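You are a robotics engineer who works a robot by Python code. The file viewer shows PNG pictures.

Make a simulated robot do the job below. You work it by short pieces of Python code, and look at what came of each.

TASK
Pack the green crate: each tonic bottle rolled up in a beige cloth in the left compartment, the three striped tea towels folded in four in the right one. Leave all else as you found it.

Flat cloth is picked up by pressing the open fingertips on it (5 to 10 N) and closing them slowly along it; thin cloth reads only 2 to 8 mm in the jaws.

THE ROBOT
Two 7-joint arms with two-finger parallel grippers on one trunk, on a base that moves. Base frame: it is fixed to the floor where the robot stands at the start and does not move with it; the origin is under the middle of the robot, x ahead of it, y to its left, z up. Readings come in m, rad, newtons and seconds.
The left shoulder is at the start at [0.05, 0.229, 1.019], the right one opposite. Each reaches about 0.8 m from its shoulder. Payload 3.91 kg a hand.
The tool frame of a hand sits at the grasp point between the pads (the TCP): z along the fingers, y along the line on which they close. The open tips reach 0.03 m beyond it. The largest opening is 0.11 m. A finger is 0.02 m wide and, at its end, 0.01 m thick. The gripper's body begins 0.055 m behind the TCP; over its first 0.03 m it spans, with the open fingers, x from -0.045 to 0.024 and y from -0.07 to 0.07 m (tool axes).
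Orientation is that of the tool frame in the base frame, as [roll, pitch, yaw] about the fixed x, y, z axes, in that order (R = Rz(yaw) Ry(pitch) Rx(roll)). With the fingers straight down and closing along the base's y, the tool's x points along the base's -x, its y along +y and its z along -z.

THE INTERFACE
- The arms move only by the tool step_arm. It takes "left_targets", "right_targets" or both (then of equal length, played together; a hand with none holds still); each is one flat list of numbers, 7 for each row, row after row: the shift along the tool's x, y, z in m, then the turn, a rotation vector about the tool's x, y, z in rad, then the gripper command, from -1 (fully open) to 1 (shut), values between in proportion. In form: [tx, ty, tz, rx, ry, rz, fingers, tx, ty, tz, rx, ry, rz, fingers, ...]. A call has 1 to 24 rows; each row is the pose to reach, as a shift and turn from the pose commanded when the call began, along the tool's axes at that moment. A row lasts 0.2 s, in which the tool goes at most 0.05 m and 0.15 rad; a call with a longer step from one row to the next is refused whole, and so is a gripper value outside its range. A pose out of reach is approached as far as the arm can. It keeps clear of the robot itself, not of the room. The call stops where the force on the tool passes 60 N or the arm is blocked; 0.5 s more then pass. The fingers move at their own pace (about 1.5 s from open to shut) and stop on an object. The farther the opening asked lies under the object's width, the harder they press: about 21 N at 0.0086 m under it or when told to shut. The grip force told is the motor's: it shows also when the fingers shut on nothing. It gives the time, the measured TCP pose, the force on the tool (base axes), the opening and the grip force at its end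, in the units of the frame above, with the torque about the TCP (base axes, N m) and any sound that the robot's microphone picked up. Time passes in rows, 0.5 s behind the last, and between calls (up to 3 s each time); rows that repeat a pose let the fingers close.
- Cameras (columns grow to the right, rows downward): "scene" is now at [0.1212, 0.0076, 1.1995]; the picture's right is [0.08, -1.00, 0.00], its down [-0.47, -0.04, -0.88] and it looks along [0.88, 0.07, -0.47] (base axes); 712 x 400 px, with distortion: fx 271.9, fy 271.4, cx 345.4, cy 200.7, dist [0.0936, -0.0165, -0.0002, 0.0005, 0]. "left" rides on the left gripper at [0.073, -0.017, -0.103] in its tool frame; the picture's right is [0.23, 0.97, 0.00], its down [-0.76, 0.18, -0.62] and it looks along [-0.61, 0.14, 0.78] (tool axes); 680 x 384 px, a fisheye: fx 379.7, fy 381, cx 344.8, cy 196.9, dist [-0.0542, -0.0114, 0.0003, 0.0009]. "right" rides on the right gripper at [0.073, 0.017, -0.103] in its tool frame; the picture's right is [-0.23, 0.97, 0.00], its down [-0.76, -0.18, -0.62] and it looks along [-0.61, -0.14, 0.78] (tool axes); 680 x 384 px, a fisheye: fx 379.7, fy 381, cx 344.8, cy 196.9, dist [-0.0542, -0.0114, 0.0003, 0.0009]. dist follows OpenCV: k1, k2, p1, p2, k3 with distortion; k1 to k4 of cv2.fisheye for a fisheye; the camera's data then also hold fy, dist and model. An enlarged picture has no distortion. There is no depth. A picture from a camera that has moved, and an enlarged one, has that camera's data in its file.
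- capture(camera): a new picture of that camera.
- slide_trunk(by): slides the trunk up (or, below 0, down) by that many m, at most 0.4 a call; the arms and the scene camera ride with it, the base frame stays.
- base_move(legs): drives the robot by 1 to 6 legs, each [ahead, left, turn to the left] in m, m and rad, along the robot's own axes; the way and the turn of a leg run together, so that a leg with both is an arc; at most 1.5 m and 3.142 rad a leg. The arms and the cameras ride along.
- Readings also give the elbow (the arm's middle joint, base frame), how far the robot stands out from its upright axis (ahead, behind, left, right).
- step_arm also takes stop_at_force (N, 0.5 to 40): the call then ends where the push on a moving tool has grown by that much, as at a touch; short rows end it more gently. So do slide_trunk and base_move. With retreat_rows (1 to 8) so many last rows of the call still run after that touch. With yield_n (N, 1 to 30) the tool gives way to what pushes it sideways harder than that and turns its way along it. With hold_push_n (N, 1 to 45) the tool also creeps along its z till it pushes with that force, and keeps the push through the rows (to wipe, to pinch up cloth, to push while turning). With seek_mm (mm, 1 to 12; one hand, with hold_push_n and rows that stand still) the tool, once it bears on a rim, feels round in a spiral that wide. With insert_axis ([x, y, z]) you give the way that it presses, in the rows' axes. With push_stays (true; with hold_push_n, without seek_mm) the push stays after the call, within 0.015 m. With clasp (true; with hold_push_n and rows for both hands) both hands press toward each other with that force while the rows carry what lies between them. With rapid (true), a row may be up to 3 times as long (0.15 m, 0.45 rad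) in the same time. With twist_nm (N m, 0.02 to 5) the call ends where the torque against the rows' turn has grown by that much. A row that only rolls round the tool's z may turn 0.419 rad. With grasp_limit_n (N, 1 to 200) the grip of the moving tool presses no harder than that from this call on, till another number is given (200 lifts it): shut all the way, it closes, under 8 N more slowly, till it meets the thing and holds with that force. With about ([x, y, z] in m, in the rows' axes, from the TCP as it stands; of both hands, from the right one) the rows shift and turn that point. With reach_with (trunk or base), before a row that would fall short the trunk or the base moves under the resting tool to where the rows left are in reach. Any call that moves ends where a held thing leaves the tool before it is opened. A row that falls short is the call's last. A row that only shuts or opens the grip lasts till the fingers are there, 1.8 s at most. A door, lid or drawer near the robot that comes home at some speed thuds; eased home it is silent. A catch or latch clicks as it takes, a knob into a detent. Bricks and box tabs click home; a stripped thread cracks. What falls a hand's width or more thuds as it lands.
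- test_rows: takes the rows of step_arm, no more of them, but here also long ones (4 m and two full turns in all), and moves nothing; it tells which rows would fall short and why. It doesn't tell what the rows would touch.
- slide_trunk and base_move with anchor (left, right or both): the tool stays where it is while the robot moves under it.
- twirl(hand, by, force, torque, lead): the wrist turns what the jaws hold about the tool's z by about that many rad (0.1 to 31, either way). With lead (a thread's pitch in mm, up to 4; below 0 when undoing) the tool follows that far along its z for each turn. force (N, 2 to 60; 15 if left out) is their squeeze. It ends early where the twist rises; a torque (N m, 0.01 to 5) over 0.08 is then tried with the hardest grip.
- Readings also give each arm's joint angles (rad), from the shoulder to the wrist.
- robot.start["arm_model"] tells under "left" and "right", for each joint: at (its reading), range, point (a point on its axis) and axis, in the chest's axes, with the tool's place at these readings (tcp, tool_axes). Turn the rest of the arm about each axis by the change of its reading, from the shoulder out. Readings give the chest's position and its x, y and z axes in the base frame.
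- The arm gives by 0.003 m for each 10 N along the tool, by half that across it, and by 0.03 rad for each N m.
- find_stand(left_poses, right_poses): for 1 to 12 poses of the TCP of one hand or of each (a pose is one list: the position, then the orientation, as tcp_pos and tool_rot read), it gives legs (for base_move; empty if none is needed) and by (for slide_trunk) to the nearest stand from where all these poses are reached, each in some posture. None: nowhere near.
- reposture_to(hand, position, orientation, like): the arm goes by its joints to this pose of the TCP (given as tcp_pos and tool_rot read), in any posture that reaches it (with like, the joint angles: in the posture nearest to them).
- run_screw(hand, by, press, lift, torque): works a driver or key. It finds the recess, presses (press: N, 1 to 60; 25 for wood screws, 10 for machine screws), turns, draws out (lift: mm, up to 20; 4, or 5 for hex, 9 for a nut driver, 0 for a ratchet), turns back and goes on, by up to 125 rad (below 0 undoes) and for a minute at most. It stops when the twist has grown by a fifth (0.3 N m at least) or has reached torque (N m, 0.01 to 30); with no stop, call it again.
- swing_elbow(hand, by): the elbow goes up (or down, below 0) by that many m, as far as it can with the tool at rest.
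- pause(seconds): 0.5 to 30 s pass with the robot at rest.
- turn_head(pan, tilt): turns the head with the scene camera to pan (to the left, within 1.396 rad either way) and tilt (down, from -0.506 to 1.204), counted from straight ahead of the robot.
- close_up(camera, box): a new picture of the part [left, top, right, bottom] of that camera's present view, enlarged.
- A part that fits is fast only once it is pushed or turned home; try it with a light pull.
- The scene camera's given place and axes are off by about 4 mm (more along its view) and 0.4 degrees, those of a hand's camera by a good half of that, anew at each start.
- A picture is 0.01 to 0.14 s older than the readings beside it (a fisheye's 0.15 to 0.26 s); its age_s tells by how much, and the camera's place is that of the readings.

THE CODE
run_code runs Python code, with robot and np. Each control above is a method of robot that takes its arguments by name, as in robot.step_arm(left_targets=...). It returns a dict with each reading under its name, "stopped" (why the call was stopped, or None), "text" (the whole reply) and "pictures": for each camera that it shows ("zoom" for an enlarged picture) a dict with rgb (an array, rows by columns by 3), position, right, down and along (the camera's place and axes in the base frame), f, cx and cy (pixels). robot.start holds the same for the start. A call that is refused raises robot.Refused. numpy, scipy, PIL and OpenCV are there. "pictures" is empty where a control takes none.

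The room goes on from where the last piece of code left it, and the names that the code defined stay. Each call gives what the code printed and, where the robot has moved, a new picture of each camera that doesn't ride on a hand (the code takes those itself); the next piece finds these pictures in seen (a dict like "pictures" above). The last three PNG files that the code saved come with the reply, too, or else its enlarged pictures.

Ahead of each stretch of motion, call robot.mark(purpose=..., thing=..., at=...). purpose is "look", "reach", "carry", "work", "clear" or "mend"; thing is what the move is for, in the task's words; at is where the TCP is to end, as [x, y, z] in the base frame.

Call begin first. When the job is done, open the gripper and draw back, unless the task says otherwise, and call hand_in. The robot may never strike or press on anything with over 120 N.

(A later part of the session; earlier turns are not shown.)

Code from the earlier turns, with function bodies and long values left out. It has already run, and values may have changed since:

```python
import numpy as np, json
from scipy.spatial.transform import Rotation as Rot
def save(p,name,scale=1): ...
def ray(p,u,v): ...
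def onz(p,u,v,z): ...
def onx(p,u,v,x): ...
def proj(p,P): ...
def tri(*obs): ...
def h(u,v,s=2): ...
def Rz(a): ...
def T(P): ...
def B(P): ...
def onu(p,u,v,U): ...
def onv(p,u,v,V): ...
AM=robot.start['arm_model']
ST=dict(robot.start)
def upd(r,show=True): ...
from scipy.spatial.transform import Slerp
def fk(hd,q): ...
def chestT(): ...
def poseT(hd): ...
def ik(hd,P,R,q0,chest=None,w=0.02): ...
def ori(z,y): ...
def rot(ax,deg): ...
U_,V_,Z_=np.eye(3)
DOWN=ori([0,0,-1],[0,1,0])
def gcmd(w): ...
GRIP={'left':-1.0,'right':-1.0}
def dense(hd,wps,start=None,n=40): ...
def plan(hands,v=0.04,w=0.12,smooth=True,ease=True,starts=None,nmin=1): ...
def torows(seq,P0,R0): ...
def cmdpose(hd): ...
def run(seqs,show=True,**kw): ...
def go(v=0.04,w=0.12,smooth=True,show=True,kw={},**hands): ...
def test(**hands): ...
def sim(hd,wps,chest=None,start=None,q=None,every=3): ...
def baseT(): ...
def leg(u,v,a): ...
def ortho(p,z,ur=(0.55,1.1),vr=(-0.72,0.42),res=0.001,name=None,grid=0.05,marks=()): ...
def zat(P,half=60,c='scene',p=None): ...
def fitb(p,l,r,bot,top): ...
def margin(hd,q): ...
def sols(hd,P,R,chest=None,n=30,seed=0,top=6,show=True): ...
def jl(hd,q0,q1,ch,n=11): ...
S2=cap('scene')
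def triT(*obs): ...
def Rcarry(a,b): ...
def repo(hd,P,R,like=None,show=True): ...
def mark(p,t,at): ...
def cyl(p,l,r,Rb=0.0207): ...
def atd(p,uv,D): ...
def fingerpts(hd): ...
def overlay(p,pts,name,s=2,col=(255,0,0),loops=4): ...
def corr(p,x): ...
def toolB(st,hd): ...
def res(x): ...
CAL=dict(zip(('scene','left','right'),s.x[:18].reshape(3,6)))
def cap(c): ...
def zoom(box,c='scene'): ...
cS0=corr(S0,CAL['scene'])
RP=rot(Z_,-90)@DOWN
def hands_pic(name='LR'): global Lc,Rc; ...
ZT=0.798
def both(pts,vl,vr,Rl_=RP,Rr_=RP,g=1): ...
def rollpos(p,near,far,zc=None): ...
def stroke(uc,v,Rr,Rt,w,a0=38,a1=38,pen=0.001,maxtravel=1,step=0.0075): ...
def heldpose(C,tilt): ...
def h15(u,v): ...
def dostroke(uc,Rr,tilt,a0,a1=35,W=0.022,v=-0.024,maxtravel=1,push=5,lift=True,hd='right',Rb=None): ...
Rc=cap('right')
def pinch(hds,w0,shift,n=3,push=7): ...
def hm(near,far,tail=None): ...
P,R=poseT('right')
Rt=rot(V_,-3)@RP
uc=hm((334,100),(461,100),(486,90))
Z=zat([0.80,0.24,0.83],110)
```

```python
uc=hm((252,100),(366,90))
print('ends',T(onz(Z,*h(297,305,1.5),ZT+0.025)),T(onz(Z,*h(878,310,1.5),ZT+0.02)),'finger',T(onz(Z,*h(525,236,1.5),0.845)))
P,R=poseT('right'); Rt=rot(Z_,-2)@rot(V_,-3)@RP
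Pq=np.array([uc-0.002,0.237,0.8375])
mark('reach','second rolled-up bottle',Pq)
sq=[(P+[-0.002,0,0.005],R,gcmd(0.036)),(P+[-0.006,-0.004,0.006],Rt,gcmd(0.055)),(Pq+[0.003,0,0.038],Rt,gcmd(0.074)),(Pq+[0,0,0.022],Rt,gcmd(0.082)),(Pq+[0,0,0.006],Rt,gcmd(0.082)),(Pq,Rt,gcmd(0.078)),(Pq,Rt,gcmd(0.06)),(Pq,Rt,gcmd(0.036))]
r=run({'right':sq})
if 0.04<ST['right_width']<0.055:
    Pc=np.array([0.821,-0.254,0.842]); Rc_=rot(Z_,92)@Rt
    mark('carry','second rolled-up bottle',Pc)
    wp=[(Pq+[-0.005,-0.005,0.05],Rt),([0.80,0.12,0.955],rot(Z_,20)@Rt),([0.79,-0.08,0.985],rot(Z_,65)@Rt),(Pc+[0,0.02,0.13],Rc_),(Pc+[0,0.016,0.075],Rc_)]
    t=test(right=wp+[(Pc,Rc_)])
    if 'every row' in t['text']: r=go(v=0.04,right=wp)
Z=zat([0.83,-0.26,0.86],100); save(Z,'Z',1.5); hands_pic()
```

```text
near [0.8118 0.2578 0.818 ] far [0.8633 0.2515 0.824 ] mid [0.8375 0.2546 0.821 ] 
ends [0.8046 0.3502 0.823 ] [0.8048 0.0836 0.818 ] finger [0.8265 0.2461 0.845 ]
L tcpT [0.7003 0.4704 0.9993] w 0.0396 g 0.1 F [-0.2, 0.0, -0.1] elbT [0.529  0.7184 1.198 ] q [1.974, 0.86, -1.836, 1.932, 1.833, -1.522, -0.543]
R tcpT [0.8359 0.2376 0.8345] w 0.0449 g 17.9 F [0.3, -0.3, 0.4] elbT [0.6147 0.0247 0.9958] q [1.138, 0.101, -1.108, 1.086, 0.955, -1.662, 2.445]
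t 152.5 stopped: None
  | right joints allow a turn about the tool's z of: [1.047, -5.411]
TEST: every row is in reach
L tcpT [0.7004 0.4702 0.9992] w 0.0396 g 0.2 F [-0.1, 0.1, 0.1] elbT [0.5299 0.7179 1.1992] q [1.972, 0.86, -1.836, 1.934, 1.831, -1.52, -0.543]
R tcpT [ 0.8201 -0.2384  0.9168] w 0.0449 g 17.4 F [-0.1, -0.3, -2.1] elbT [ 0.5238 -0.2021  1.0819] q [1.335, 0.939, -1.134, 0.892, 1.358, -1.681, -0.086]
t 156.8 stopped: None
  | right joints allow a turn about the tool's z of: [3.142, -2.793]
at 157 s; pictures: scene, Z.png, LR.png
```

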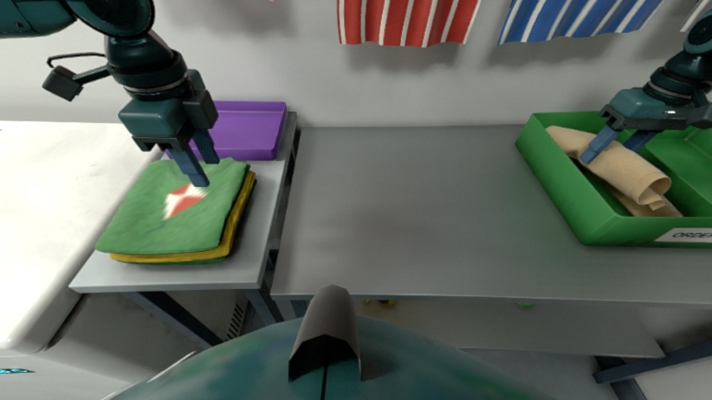

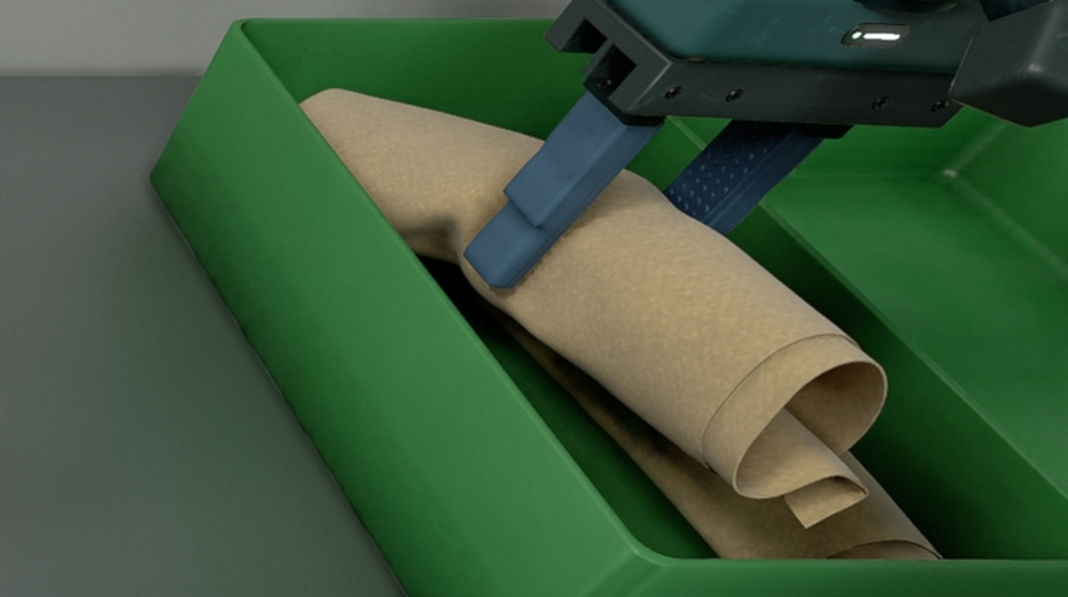

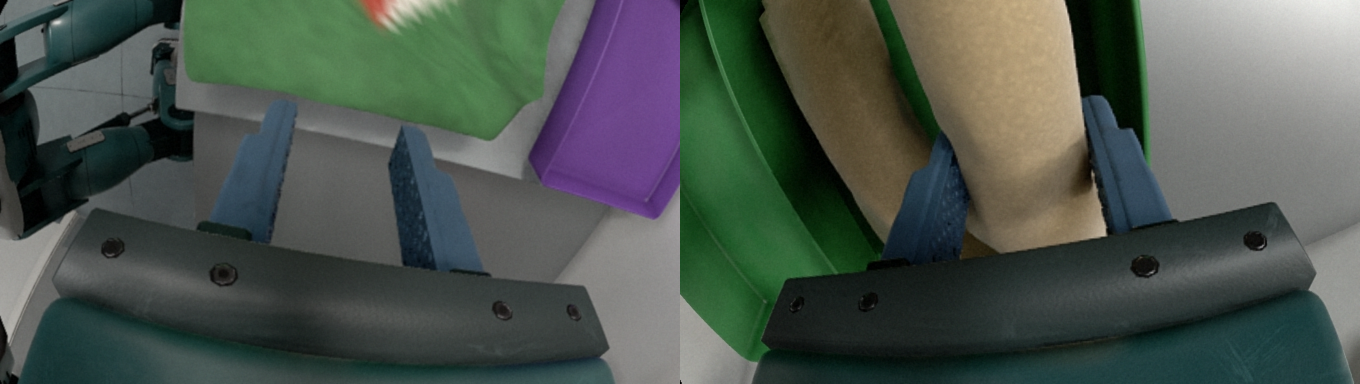

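```python
print('first roll',[T(onz(Rc,*uv,0.825)) for uv in [(197,5),(240,125),(85,25)]],'rim',T(onz(Rc,467,100,0.884)))
Pc=np.array([0.823,-0.254,0.839])
r=go(v=0.015,show=False,right=[([0.822,-0.238,0.875],Rc_),([0.823,-0.251,0.850],Rc_)])
r=go(v=0.004,right=[(Pc+[0,-0.001,-0.008],Rc_)],kw=dict(stop_at_force=3))
P,R=poseT('right')
if r['stopped'] and P[2]<0.846:
    mark('clear','second rolled-up bottle',P+[-0.05,0,0.13])
    sq=[(P-[0,0,0.0005],Rc_,gcmd(0.05)),(P-[0,0,0.0005],Rc_,gcmd(0.058)),(P+[0,0,0.004],Rc_,gcmd(0.063)),(P+[0,0,0.025],Rc_,gcmd(0.064)),(P+[-0.003,0,0.06],Rc_,gcmd(0.064)),(P+[-0.012,0.005,0.095],Rc_,gcmd(0.06)),(P+[-0.03,0.015,0.125],Rc_,gcmd(0.055)),(P+[-0.042,0.02,0.138],Rc_,gcmd(0.05))]
    r=run({'right':sq})
Z=zat([0.83,-0.28,0.84],100); save(Z,'Z',1.5); hands_pic()
```

```text
first roll [array([ 0.7554, -0.2983,  0.825 ]), array([ 0.8315, -0.2986,  0.825 ]), array([ 0.7335, -0.3724,  0.825 ])] rim [ 0.818  -0.1843  0.884 ]
L tcpT [0.7003 0.4704 0.9992] w 0.0396 g 0.0 F [-0.2, -0.1, 0.0] elbT [0.5299 0.7179 1.1992] q [1.972, 0.86, -1.836, 1.934, 1.831, -1.52, -0.543]
R tcpT [ 0.8231 -0.2528  0.8411] w 0.0447 g 16.9 F [-0.1, -0.4, -0.6] elbT [ 0.5315 -0.1911  1.057 ] q [1.239, 0.885, -1.189, 0.737, 1.393, -1.503, -0.175]
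t 160.4 stopped: stopped in row 6 (right hand): the force on the tool changed by as much as was asked; the commanded pose now lies on the row's line, as far along as the tool got
  | right joints allow a turn about the tool's z of: [3.142, -2.793] / stopped in row 6 (right hand): the force on the tool changed by as much as was asked; the commanded pose now lies on the row's line, as far along as the tool got
L tcpT [0.7004 0.4704 0.9992] w 0.0396 g 0.0 F [-0.1, 0.0, 0.0] elbT [0.5299 0.7179 1.1992] q [1.972, 0.86, -1.836, 1.934, 1.831, -1.52, -0.543]
R tcpT [ 0.7806 -0.2334  0.9793] w 0.0506 g 0.1 F [0.0, -0.5, 0.2] elbT [ 0.489  -0.2287  1.099 ] q [1.389, 1.087, -1.096, 1.147, 1.415, -1.822, 0.024]
t 162.8 stopped: None
  | right joints allow a turn about the tool's z of: [2.967, -2.967]
at 163 s; pictures: scene, Z.png, LR.png
```

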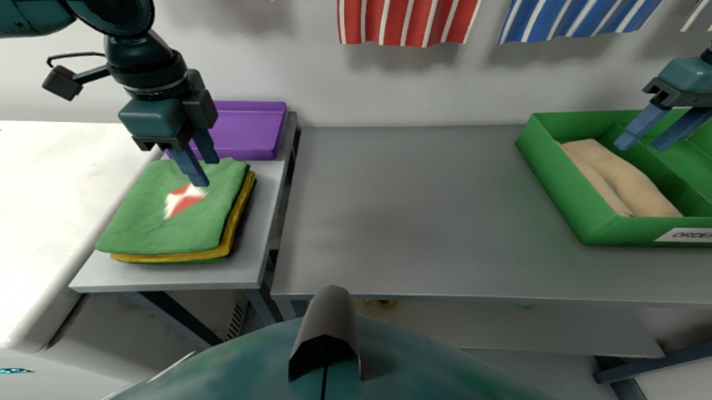

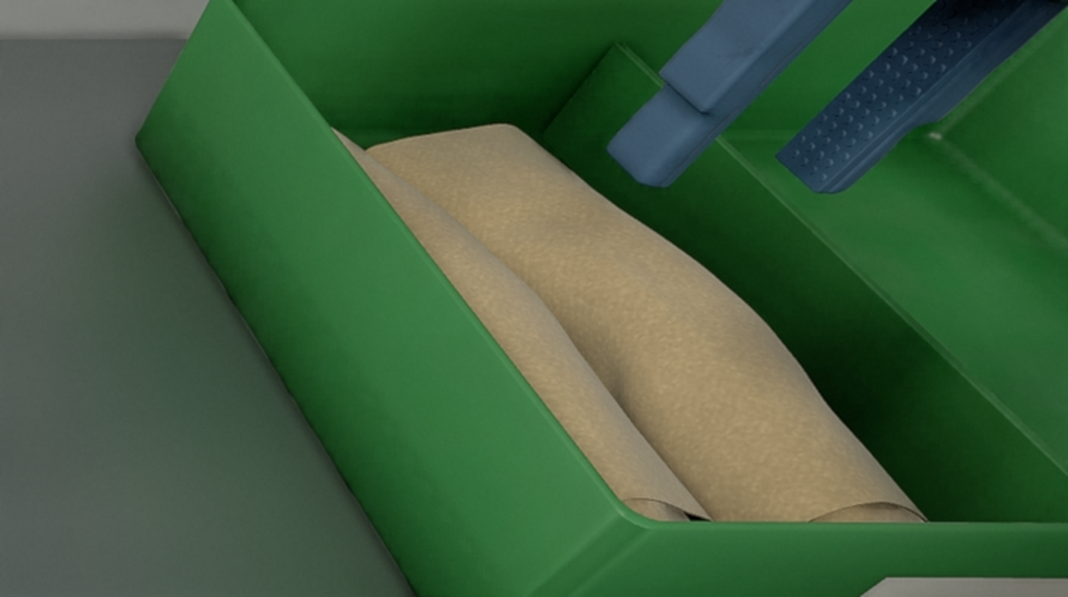

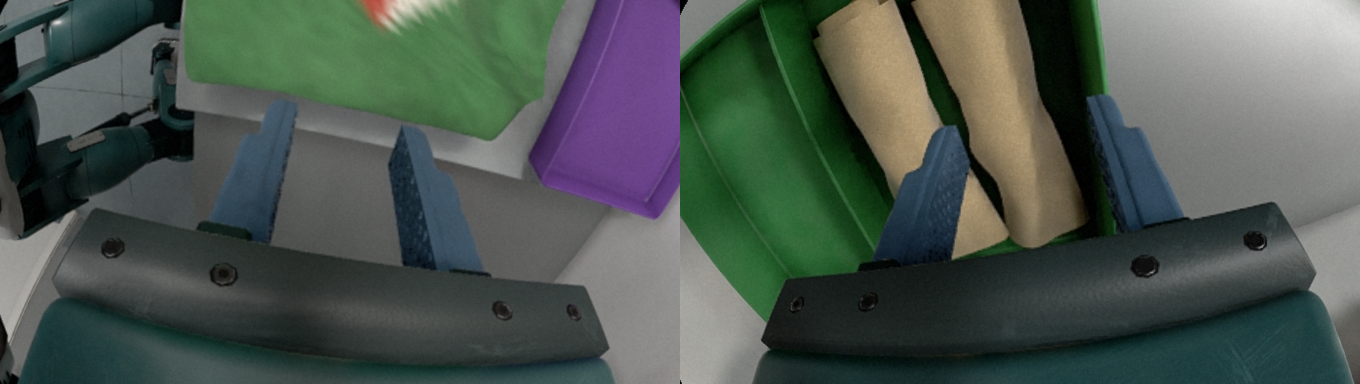

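```python
mark('look','striped tea towels',poseT('right')[0])
r=upd(robot.turn_head(pan=-0.25,tilt=0.40),False)
S6=cap('scene'); save(S6,'S6',2)
Zr=zat([0.995,0.15,1.16],125); save(Zr,'Zr',2)
Zbl=zat([0.995,-0.12,1.16],120); save(Zbl,'Zbl',2)
```

```text
at 164 s; pictures: scene, S6.png, Zr.png, Zbl.png
```

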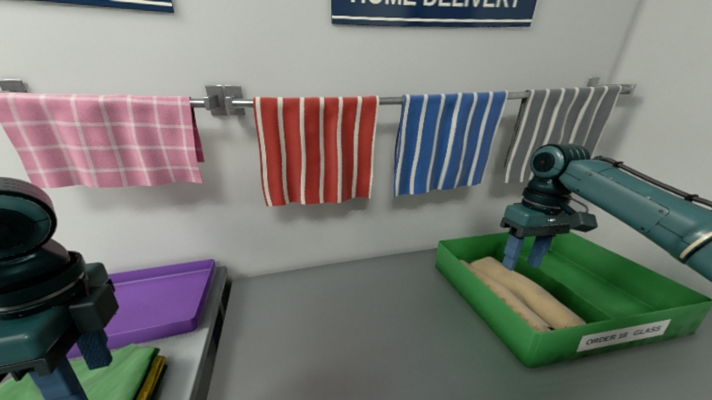

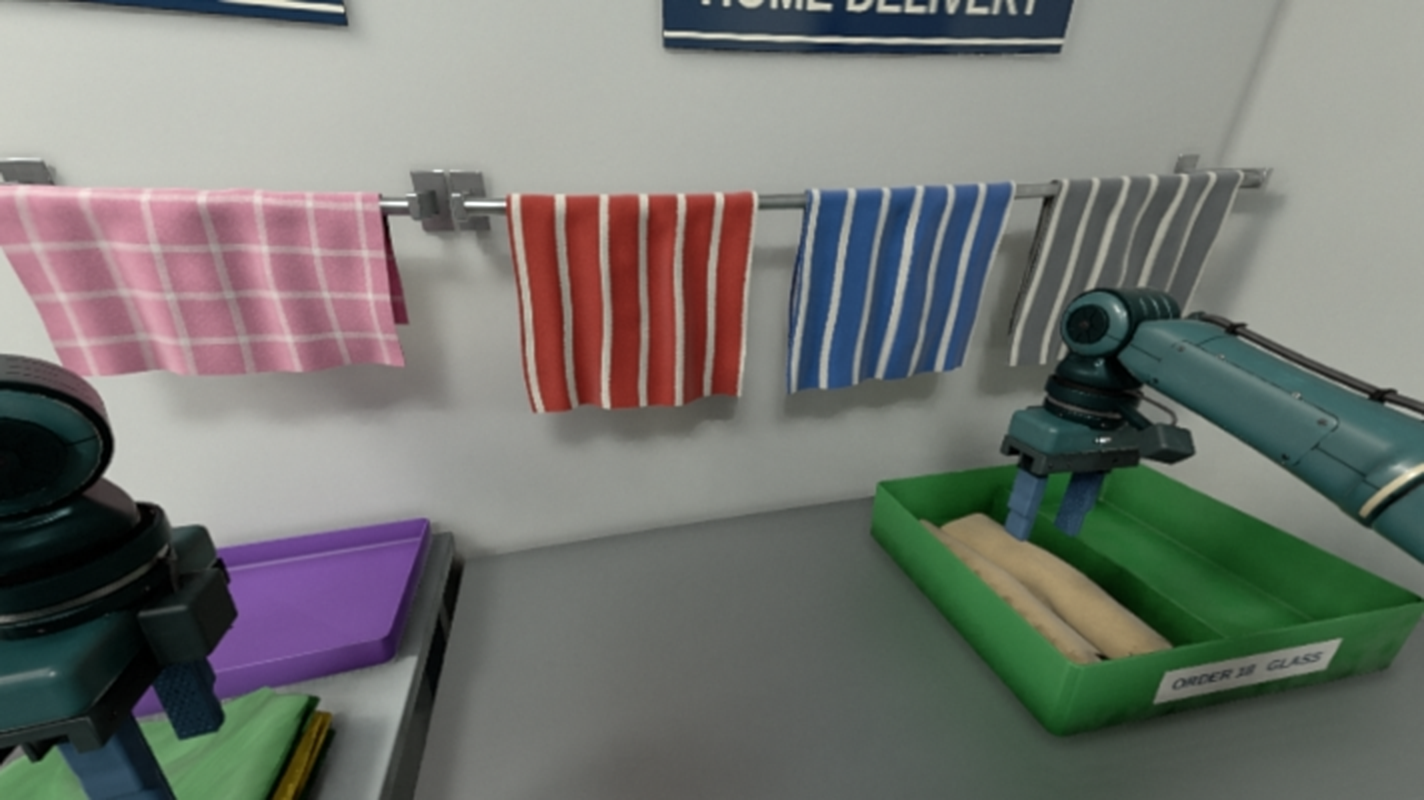

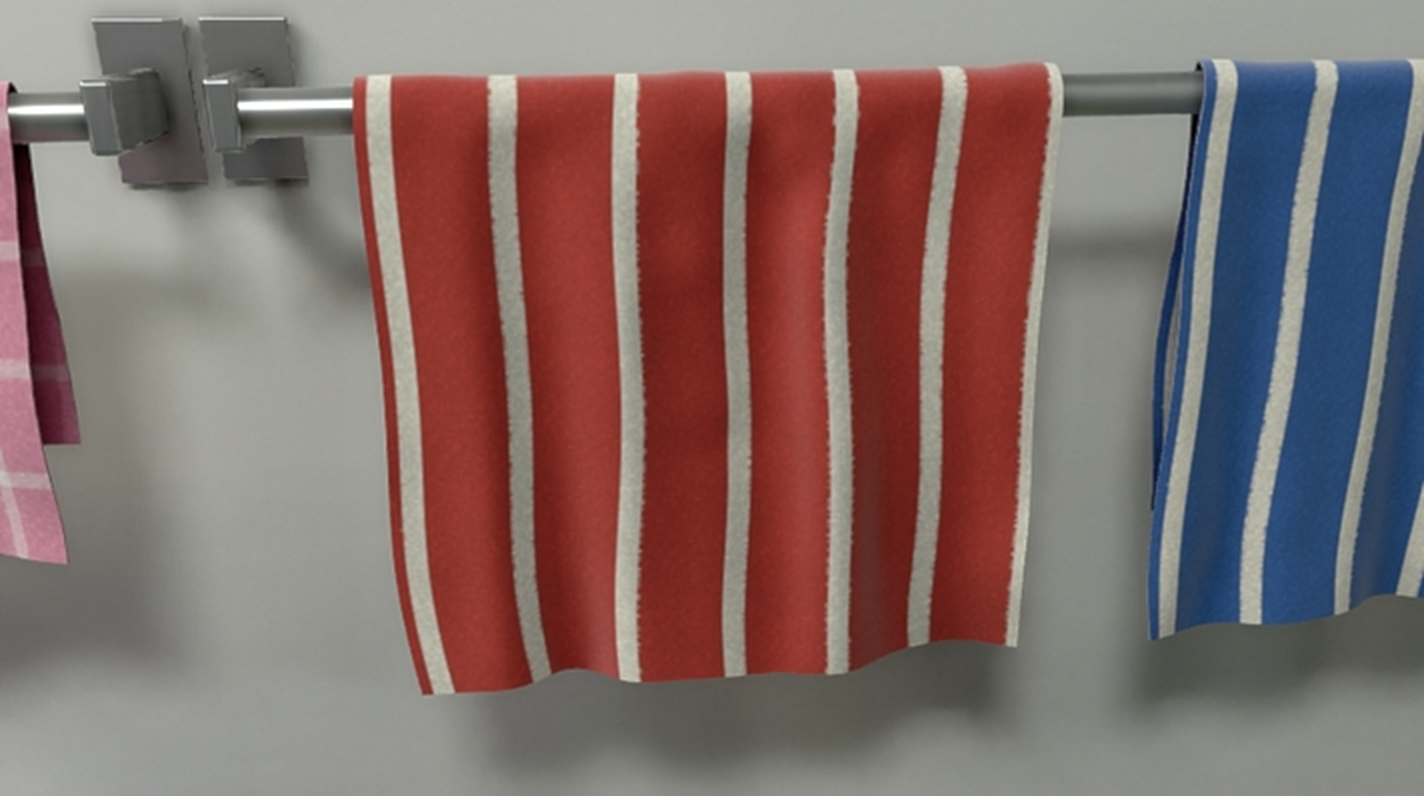

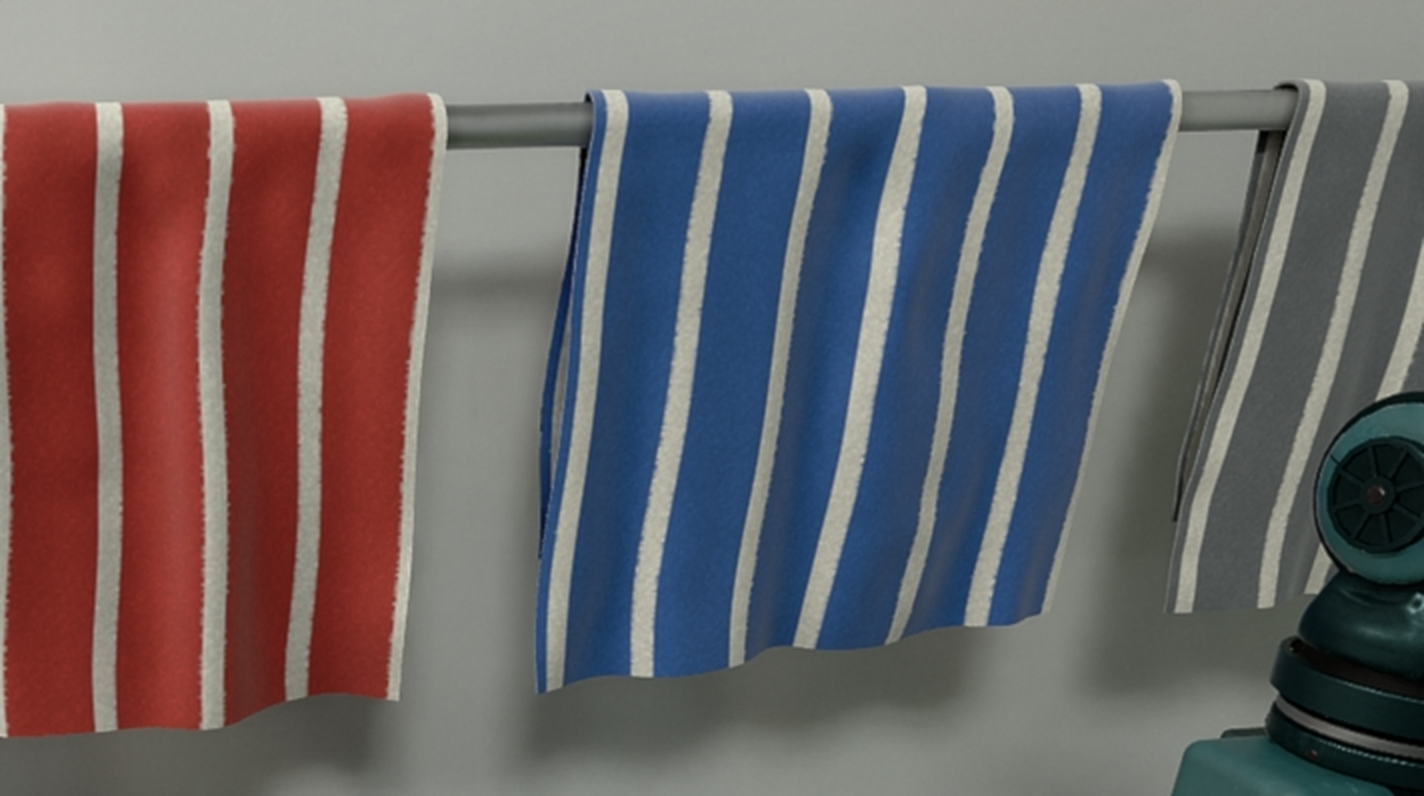

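```python
cS2=corr(S2,CAL['scene'])
print('red TR',triT((cS0,*h(633,26)),(Zr,*h(1058,64))),'blue TL',triT((cS0,*h(682,25)),(Zbl,*h(592,91))),'blue TR',triT((cS0,*h(878,22)),(Zbl,*h(1177,81))),'grey TL',triT((cS0,*h(925,20)),(Zbl,*h(1292,81))))
print('red BR',triT((cS0,*h(637,219)),(Zr,*h(1016,647))),'blue BL',triT((cS0,*h(678,221)),(Zbl,*h(538,694))),'blue BR',triT((cS0,*h(843,208)),(Zbl,*h(1047,612))),'grey BL',triT((cS0,*h(886,211)),(Zbl,*h(1165,612))))
for U in (0.995,1.005):
    print(U,'rail',onu(Zr,*h(1130,73),U),onu(Zr,*h(1130,115),U),onu(Zr,*h(300,88),U),onu(Zr,*h(300,136),U))
    print(' red TL',onu(Zr,*h(355,78),U),'BL',onu(Zr,*h(423,695),U),'top',onu(Zr,*h(740,71),U),'bottom',onu(Zr,*h(740,677),U))
print('back hems: blue',onu(Zbl,*h(538,558),1.01),'grey',onu(Zbl,*h(1173,521),1.01))
print('bracket plate',triT((cS0,*h(1100,5)),(S6,*h(1180,156))), [onu(Zr,*h(200,17),U) for U in (1.07,1.08)])
Z1=zoom([385,150,425,200]); save(Z1,'Z1',1)
```

```text
red TR (array([0.9976, 0.0121, 1.2766]), [0.0018, 0.0018]) blue TL (array([ 1.0043, -0.0509,  1.2777]), [0.0007, 0.0007]) blue TR (array([ 0.9958, -0.3055,  1.278 ]), [0.0013, 0.0013]) grey TL (array([ 1.0008, -0.3682,  1.278 ]), [0.0003, 0.0003])
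red BR (array([0.9943, 0.021 , 1.0421]), [0.0005, 0.0005]) blue BL (array([ 0.9919, -0.0412,  1.0392]), [0.0003, 0.0003]) blue BR (array([ 0.9937, -0.2931,  1.0524]), [0.0004, 0.0004]) grey BL (array([ 0.9945, -0.3601,  1.046 ]), [0.0005, 0.0005])
0.995 rail [ 0.995  -0.0169  1.2748] [ 0.995  -0.0179  1.2596] [0.995  0.2844 1.2744] [0.995  0.2865 1.2591]
 red TL [0.995  0.2662 1.2773] BL [0.995  0.2698 1.0475] top [0.995  0.1338 1.2776] bottom [0.995  0.1426 1.0409]
1.005 rail [ 1.005  -0.0212  1.2743] [ 1.005  -0.0222  1.2588] [1.005  0.2851 1.2739] [1.005  0.2873 1.2583]
 red TL [1.005  0.2667 1.2769] BL [1.005  0.2703 1.0432] top [1.005  0.132  1.2772] bottom [1.005  0.141  1.0364]
back hems: blue [ 1.01   -0.0451  1.0936] grey [ 1.01   -0.3681  1.0849]
bracket plate (array([ 1.0917, -0.6506,  1.296 ]), [0.0013, 0.0013]) [array([1.07  , 0.3218, 1.2958]), array([1.08  , 0.3231, 1.2957])]
at 164 s; pictures: Z1.png
```

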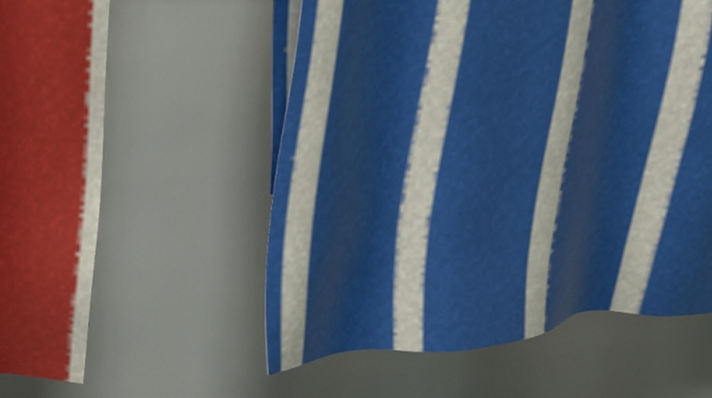

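```python
def stand(u,v,a,z=1.12): return (np.array([u,v,z]),Rz(np.radians(a)))
RH=rot(V_,-90)@RP; print(RH)
def chk(ch,items):
    q={hd:np.array(ST[hd+'_joint angles']) for hd in('left','right')}
    for n,hd,P,R in items:
        rg=np.array(AM[hd]['range']); best=None
        for q0 in [q[hd],np.array([1.2,0.5,-1.3,1.4,1.2,-1.3,q[hd][6]])]:
            o=ik(hd,P,R,q0,ch)
            if best is None or o[1]+o[2]*.1<best[1]+best[2]*.1-1e-4: best=o
        qq,e,er,pts=best; q[hd]=qq
        print('  %-8s'%n,hd[0],qq.round(2),'err %.3f %.2f'%(e,er),'elb',pts[3].round(2),'wr',pts[5].round(2))
S_1=stand(0.31,0.20,-30,1.14)
it=[]
for hd,vr,vt in(('left',0.239,0.10),('right',0.039,-0.10)):
    it+=[('pre',hd,[0.90,vr,1.2],rot(V_,-70)@RP),('rail',hd,[0.977,vr,1.267],RH),('off',hd,[0.85,vr,1.32],RH),('down',hd,[0.83,(vr+vt)/2,1.15],rot(V_,-50)@RP),('touch',hd,[0.83,vt,1.02],rot(V_,-30)@RP),('laid',hd,[0.64,vt,0.835],rot(V_,-35)@RP)]
    it+=[('pinch',hd,[0.825 if hd=='left' else 0.655,0.0,0.83],DOWN),('lift',hd,[0.825 if hd=='left' else 0.655,0.0,1.05],DOWN)]
chk(S_1,it)
S_2=stand(0.33,-0.22,-45,1.14); it=[]
for hd,u in(('left',0.905),('right',0.735)):
    it+=[('above',hd,[u,-0.5,1.05],DOWN),('touch',hd,[u,-0.555,0.95],rot(U_,-10)@DOWN),('laid',hd,[u,-0.44,0.84],rot(U_,-20)@DOWN)]
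chk(S_2,it); print(rot(U_,-20)@DOWN)
```

```text
[[-0.  0.  1.]
 [ 1.  0.  0.]
 [-0.  1. -0.]]
  pre      l [ 2.19  1.09 -1.8   2.2   0.75 -1.64 -0.08] err 0.000 0.00 elb [0.72 0.54 1.23] wr [0.72 0.24 1.27]
  rail     l [ 2.17  1.07 -1.87  1.98  0.37 -1.41 -0.11] err 0.000 0.00 elb [0.72 0.53 1.23] wr [0.79 0.24 1.27]
  off      l [ 2.37  1.03 -1.73  2.26  0.62 -1.77 -0.15] err 0.000 0.00 elb [0.7  0.53 1.26] wr [0.66 0.24 1.32]
  down     l [ 2.11  0.83 -1.69  2.15  1.16 -1.79  0.14] err 0.000 0.00 elb [0.74 0.46 1.25] wr [0.68 0.17 1.27]
  touch    l [ 1.82  0.65 -1.73  1.91  1.25 -1.6   0.2 ] err 0.000 0.00 elb [0.77 0.4  1.2 ] wr [0.74 0.1  1.18]
  laid     l [ 1.37  0.27 -1.97  2.18  0.79 -1.83  0.95] err 0.000 0.00 elb [0.76 0.28 1.07] wr [0.53 0.1  0.99]
  pinch    l [ 1.24  0.29 -1.41  1.17  1.26 -1.5   1.39] err 0.000 0.00 elb [0.75 0.29 1.05] wr [0.82 0.   1.02]
  lift     l [ 1.59  0.28 -1.26  1.2   1.47 -1.88  1.43] err 0.000 0.00 elb [0.76 0.28 1.15] wr [ 0.83 -0.    1.24]
  pre      r [ 1.32 -0.21 -0.78  1.34  0.31 -1.25  2.13] err 0.000 0.00 elb [ 0.53 -0.1   1.08] wr [0.72 0.04 1.26]
  rail     r [ 1.46 -0.34 -0.77  0.9   0.11 -0.71  2.22] err 0.000 0.00 elb [ 0.55 -0.07  1.12] wr [0.79 0.04 1.27]
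  off      r [ 1.39 -0.16 -0.73  1.56  0.17 -1.19  2.21] err 0.000 0.00 elb [ 0.53 -0.12  1.1 ] wr [0.66 0.04 1.32]
  down     r [ 1.26 -0.03 -0.7   1.54  0.57 -1.63  2.03] err 0.000 0.00 elb [ 0.51 -0.15  1.06] wr [ 0.68 -0.03  1.27]
  touch    r [ 1.15  0.05 -0.72  1.33  0.67 -1.67  1.85] err 0.000 0.00 elb [ 0.49 -0.17  1.03] wr [ 0.73 -0.1   1.18]
  laid     r [ 0.41  0.55 -0.77  2.11  0.47 -1.39  2.  ] err 0.000 0.00 elb [ 0.27 -0.21  0.9 ] wr [ 0.53 -0.1   0.99]
  pinch    r [ 0.88  0.2  -1.16  1.7   0.91 -1.84  0.73] err 0.000 0.00 elb [ 0.43 -0.18  0.95] wr [ 0.65 -0.    1.02]
  lift     r [ 1.49  0.2  -1.15  1.72  1.54 -1.98  0.97] err 0.000 0.00 elb [ 0.48 -0.22  1.12] wr [ 0.65 -0.    1.24]
  above    l [ 1.92  0.39 -1.98  0.92  1.99 -1.56  1.26] err 0.000 0.00 elb [ 0.79 -0.22  1.23] wr [ 0.91 -0.5   1.24]
  touch    l [ 1.72  0.33 -1.96  0.86  1.96 -1.25  1.25] err 0.000 0.00 elb [ 0.8  -0.24  1.18] wr [ 0.91 -0.52  1.14]
  laid     l [ 1.62  0.79 -2.04  1.43  1.75 -0.8   1.35] err 0.000 0.00 elb [ 0.84 -0.11  1.14] wr [ 0.91 -0.38  1.02]
  above    r [ 1.59 -0.14 -1.23  1.06  1.42 -1.88  0.39] err 0.000 0.00 elb [ 0.46 -0.59  1.15] wr [ 0.73 -0.5   1.24]
  touch    r [ 1.47 -0.06 -1.41  1.09  1.23 -1.73  0.33] err 0.000 0.00 elb [ 0.45 -0.61  1.11] wr [ 0.73 -0.52  1.14]
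  laid     r [ 1.28 -0.32 -1.64  1.06  1.03 -1.66  0.62] err 0.000 0.00 elb [ 0.48 -0.53  1.06] wr [ 0.73 -0.38  1.02]
[[-1.      0.      0.    ]
 [ 0.      0.9397 -0.342 ]
 [ 0.     -0.342  -0.9397]]
at 164 s; pictures: none, as the robot has not moved
```

```python
mark('reach','red striped tea towel',[0.977,0.039,1.267])
r=upd(robot.base_move(legs=[leg(0.31,0.225,np.radians(-27))]),False)
r=upd(robot.slide_trunk(by=0.035),False)
r=upd(robot.turn_head(pan=0.36,tilt=0.58)); print(baseT(),chestT()[0])
def rail_approach(vc,hw=0.10,upre=0.93):
    hands={}
    for hd,s in(('left',1),('right',-1)):
        P,R=poseT(hd); v=vc+s*hw; E=np.array([upre,v,1.2665])
        mid=np.array([0.80,(P[1]+2*v)/3,1.16])
        Rm=Slerp([0,1],Rot.from_matrix([R,RH]))(0.6).as_matrix()
        hands[hd]=[(mid,Rm,gcmd(0.045)),(E+[-0.04,0,-0.005],RH,gcmd(0.042)),(E,RH,gcmd(0.042))]
    return hands
hands=rail_approach(0.139); t=test(**hands)
```

```text
L tcpT [0.779  0.2212 1.0343] w 0.0396 g 0.0 F [0.2, 0.2, 0.1] elbT [0.7364 0.5189 1.234 ] q [1.974, 0.86, -1.84, 1.934, 1.833, -1.518, -0.543]
R tcpT [ 0.5382 -0.4448  1.0142] w 0.0506 g 0.0 F [-0.4, -0.5, 0.3] elbT [ 0.2793 -0.3108  1.134 ] q [1.393, 1.086, -1.1, 1.143, 1.417, -1.822, 0.024]
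t 168.5 stopped: None
(np.float64(0.3078192946832386), np.float64(0.2284986035421519), -0.456) [0.3105 0.2252 1.1539]
TEST: every row is in reach
at 168 s; pictures: scene
```

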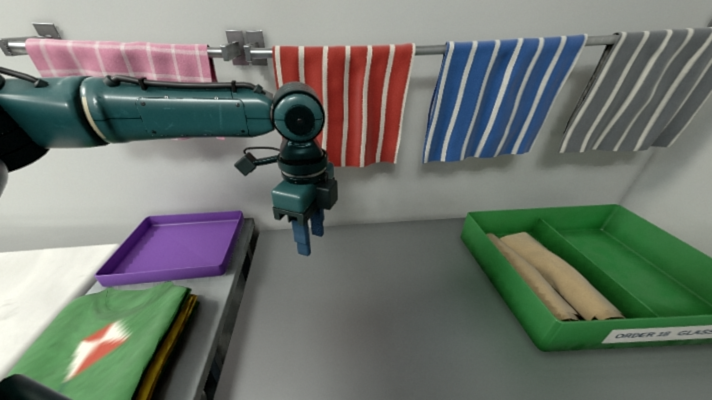

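```python
mark('reach','red striped tea towel',[0.977,0.039,1.267])
r=go(**hands)
Lc=cap('left');Rc=cap('right'); save(Lc,'Lc',2); save(Rc,'Rc',2)
```

```text
L tcpT [0.9304 0.2386 1.2664] w 0.0427 g 0.1 F [0.4, -1.7, 1.6] elbT [0.7085 0.5377 1.2831] q [2.26, 0.878, -2.002, 2.058, 0.428, -1.525, 0.082]
R tcpT [0.9293 0.0394 1.2664] w 0.0416 g 0.1 F [0.3, -0.5, 0.2] elbT [ 0.537  -0.1253  1.117 ] q [1.414, 0.003, -0.965, 1.358, 0.178, -0.897, 2.417]
t 172.9 stopped: None
  | left joints allow a turn about the tool's z of: [3.316, -4.712] / right joints allow a turn about the tool's z of: [1.222, -6.283]
at 173 s; pictures: scene, Lc.png, Rc.png
```

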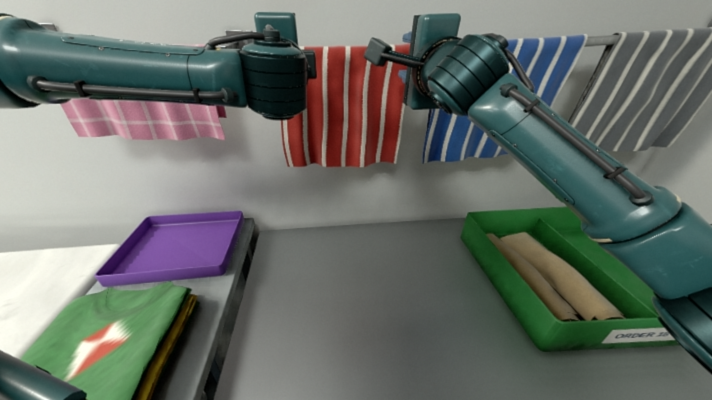

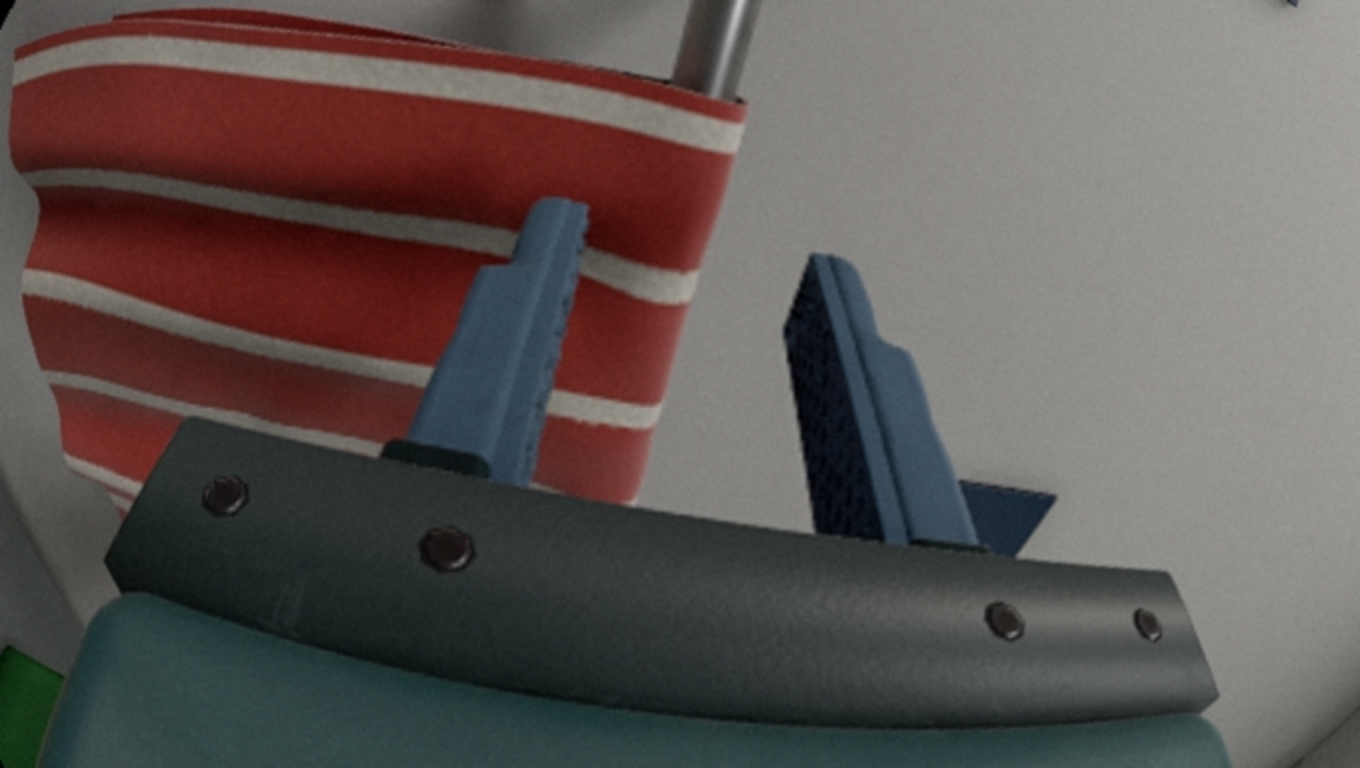

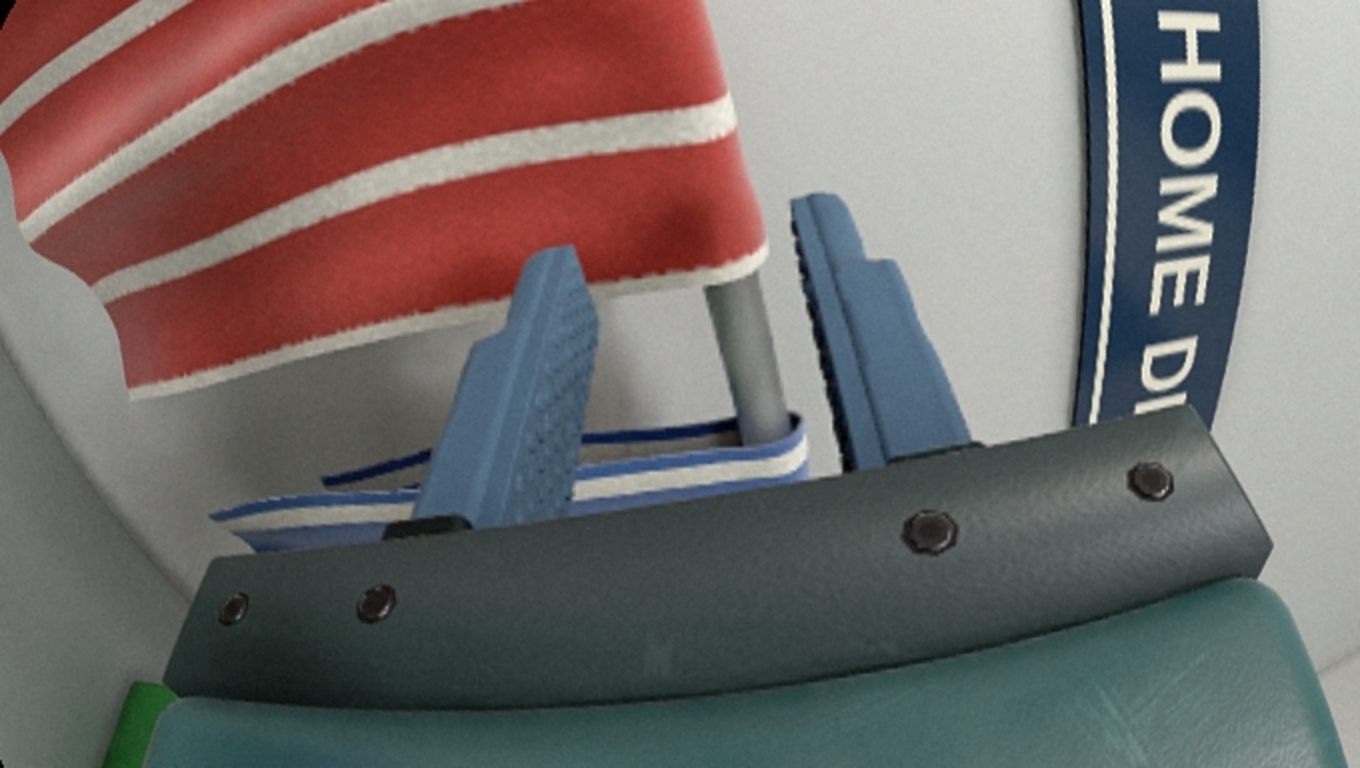

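```python
def rail_from(p,a,b,Rr=0.008):
    """two silhouette points on opposite sides of the rail -> centre (u,z)"""
    o,d1=ray(p,*h(*a)); o,d2=ray(p,*h(*b)); o=T(o);d1=T(d1);d2=T(d2)
    a1=np.arctan2(d1[2],d1[0]);a2=np.arctan2(d2[2],d2[0]); am=(a1+a2)/2; ha=abs(a1-a2)/2
    D=Rr/np.sin(ha); return dict(u=o[0]+D*np.cos(am),z=o[2]+D*np.sin(am),z_at_1002=o[2]+(1.002-o[0])*np.tan(am))
print('L',rail_from(Lc,(682,40),(747,50)),'R',rail_from(Rc,(720,345),(773,335)))
print('L towel edge',onu(Lc,*h(747,102),1.002),'front hem',onu(Lc,*h(16,48),0.995),'back hem',onu(Lc,*h(113,16),1.008))
print('R towel edge',onu(Rc,*h(767,250),1.002),'blue edge',onu(Rc,*h(802,416),1.003),'blue hems',onv(Rc,*h(210,517),-0.041),onv(Rc,*h(322,478),-0.045))
print(triT((Lc,*h(747,102)),(Zr,*h(355,78))),triT((Rc,*h(767,250)),(Zr,*h(1058,64))),triT((Rc,*h(132,401)),(Zr,*h(1016,647))))
```

```text
L {'u': np.float64(1.0153580036219367), 'z': np.float64(1.2645742646580305), 'z_at_1002': np.float64(1.2635348835530904)} R {'u': np.float64(1.010331751353908), 'z': np.float64(1.2712001449666557), 'z_at_1002': np.float64(1.2716882322703866)}
L towel edge [1.002  0.2646 1.2743] front hem [0.995  0.2686 1.0439] back hem [1.008  0.2716 1.0849]
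R towel edge [1.002  0.0144 1.2821] blue edge [ 1.003  -0.0448  1.2836] blue hems [ 0.9938 -0.041   1.0487] [ 1.0122 -0.045   1.1024]
(array([1.0013, 0.2657, 1.2756]), [0.0017, 0.0017]) (array([1.0208, 0.0035, 1.2797]), [0.0026, 0.0026]) (array([1.0033, 0.0167, 1.0377]), [0.0012, 0.0012])
at 173 s; pictures: none, as the robot has not moved
```

```python
EL=np.array([0.981,0.239,1.2638]); ER=np.array([0.982,0.040,1.2712]); g=gcmd(0.036)
mark('reach','red striped tea towel',ER)
r=go(v=0.014,left=[(EL-[0.025,0,0],RH,g),(EL,RH,g)],right=[(ER-[0.025,0,0],RH,g),(ER,RH,g)])
Lc=cap('left');Rc=cap('right'); save(Lc,'Lc',1.5); save(Rc,'Rc',1.5)
```

```text
L tcpT [0.9805 0.2391 1.2637] w 0.0356 g 0.0 F [0.4, -1.5, 1.5] elbT [0.7166 0.5307 1.2729] q [2.197, 0.866, -2.005, 1.89, 0.38, -1.382, 0.061]
R tcpT [0.9826 0.0403 1.2711] w 0.0374 g 0.1 F [0.6, -0.9, 0.2] elbT [ 0.5525 -0.086   1.1409] q [1.489, -0.133, -0.946, 1.014, 0.197, -0.714, 2.367]
t 174.5 stopped: None
  | left joints allow a turn about the tool's z of: [3.316, -4.712] / right joints allow a turn about the tool's z of: [1.047, -6.283]
at 176 s; pictures: scene, Lc.png, Rc.png
```

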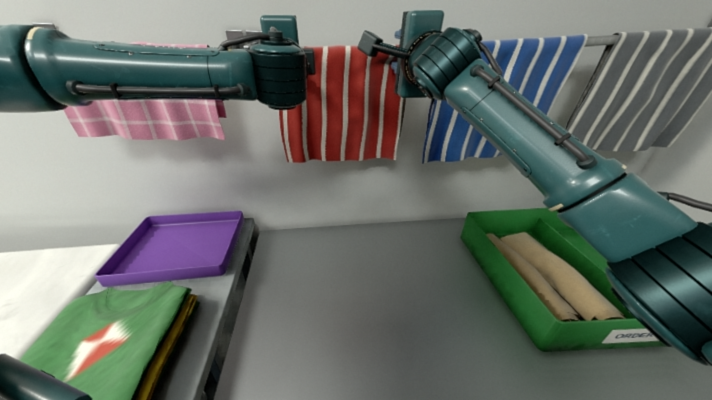

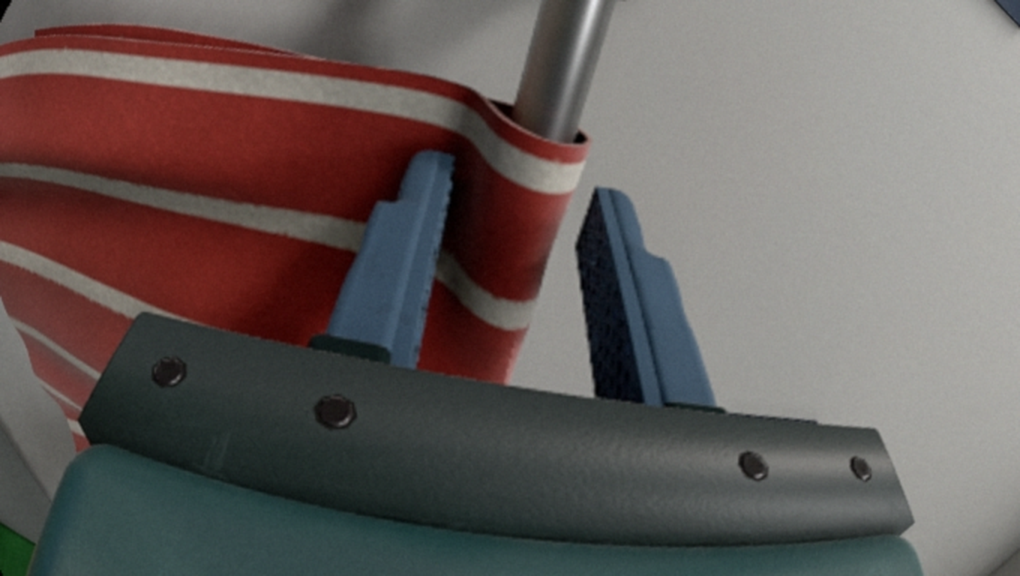

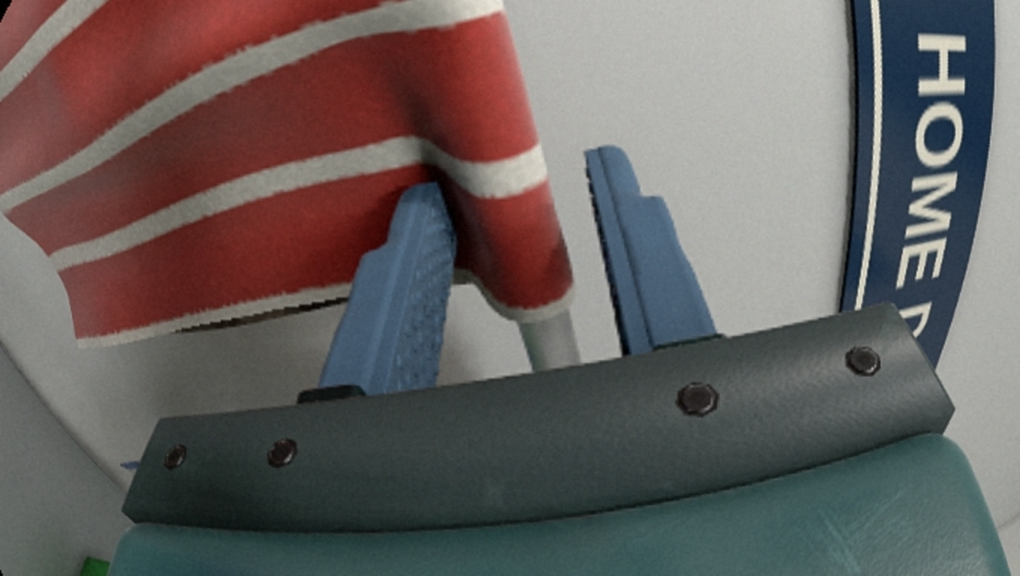

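```python
print('L',rail_from(Lc,h15(527,55),h15(594,65)),'R',rail_from(Rc,h15(525,345),h15(577,338)))
print(onu(Lc,*h(590,137,1.5),1.002),onu(Lc,*h(590,137,1.5),1.008),onu(Rc,*h(573,292,1.5),1.002),onu(Rc,*h(573,292,1.5),1.008))
```

```text
L {'u': np.float64(1.0131751127542408), 'z': np.float64(1.2649730781162143), 'z_at_1002': np.float64(1.263486384051608)} R {'u': np.float64(1.0057254278782755), 'z': np.float64(1.2704296344783979), 'z_at_1002': np.float64(1.2709130563464104)}
[1.002  0.2658 1.275 ] [1.008  0.2635 1.2764] [1.002  0.0104 1.2804] [1.008  0.0057 1.2801]
at 176 s; pictures: none, as the robot has not moved
```

```python
EL=np.array([0.9865,0.239,1.2645]); ER=np.array([0.982,0.040,1.2707])
r=run({'left':[(EL,RH,gcmd(0.032)),(EL,RH,gcmd(0.028))],'right':[(ER,RH,gcmd(0.032)),(ER,RH,gcmd(0.028))]},show=False)
PL_,RL_=poseT('left');PR_,RR_=poseT('right')
r=upd(robot.step_arm(left_targets=[0,0,0,0,0,0,1]*3,right_targets=[0,0,0,0,0,0,1]*3,grasp_limit_n=8,yield_n=3)); GRIP['left']=GRIP['right']=1.0
hands_pic()
```

```text
L tcpT [0.9862 0.2387 1.2644] w 0.0185 g 8.1 F [0.1, -1.6, 1.5] elbT [0.7175 0.5283 1.273 ] q [2.194, 0.86, -2.005, 1.868, 0.38, -1.368, 0.049]
R tcpT [0.9824 0.0394 1.2693] w 0.0187 g 8.1 F [-0.4, -0.4, 0.4] elbT [ 0.5525 -0.0869  1.14  ] q [1.485, -0.129, -0.949, 1.019, 0.194, -0.714, 2.361]
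t 179.3 stopped: None
  | left joints allow a turn about the tool's z of: [3.316, -4.712] / right joints allow a turn about the tool's z of: [1.047, -6.283]
at 179 s; pictures: scene, LR.png
```

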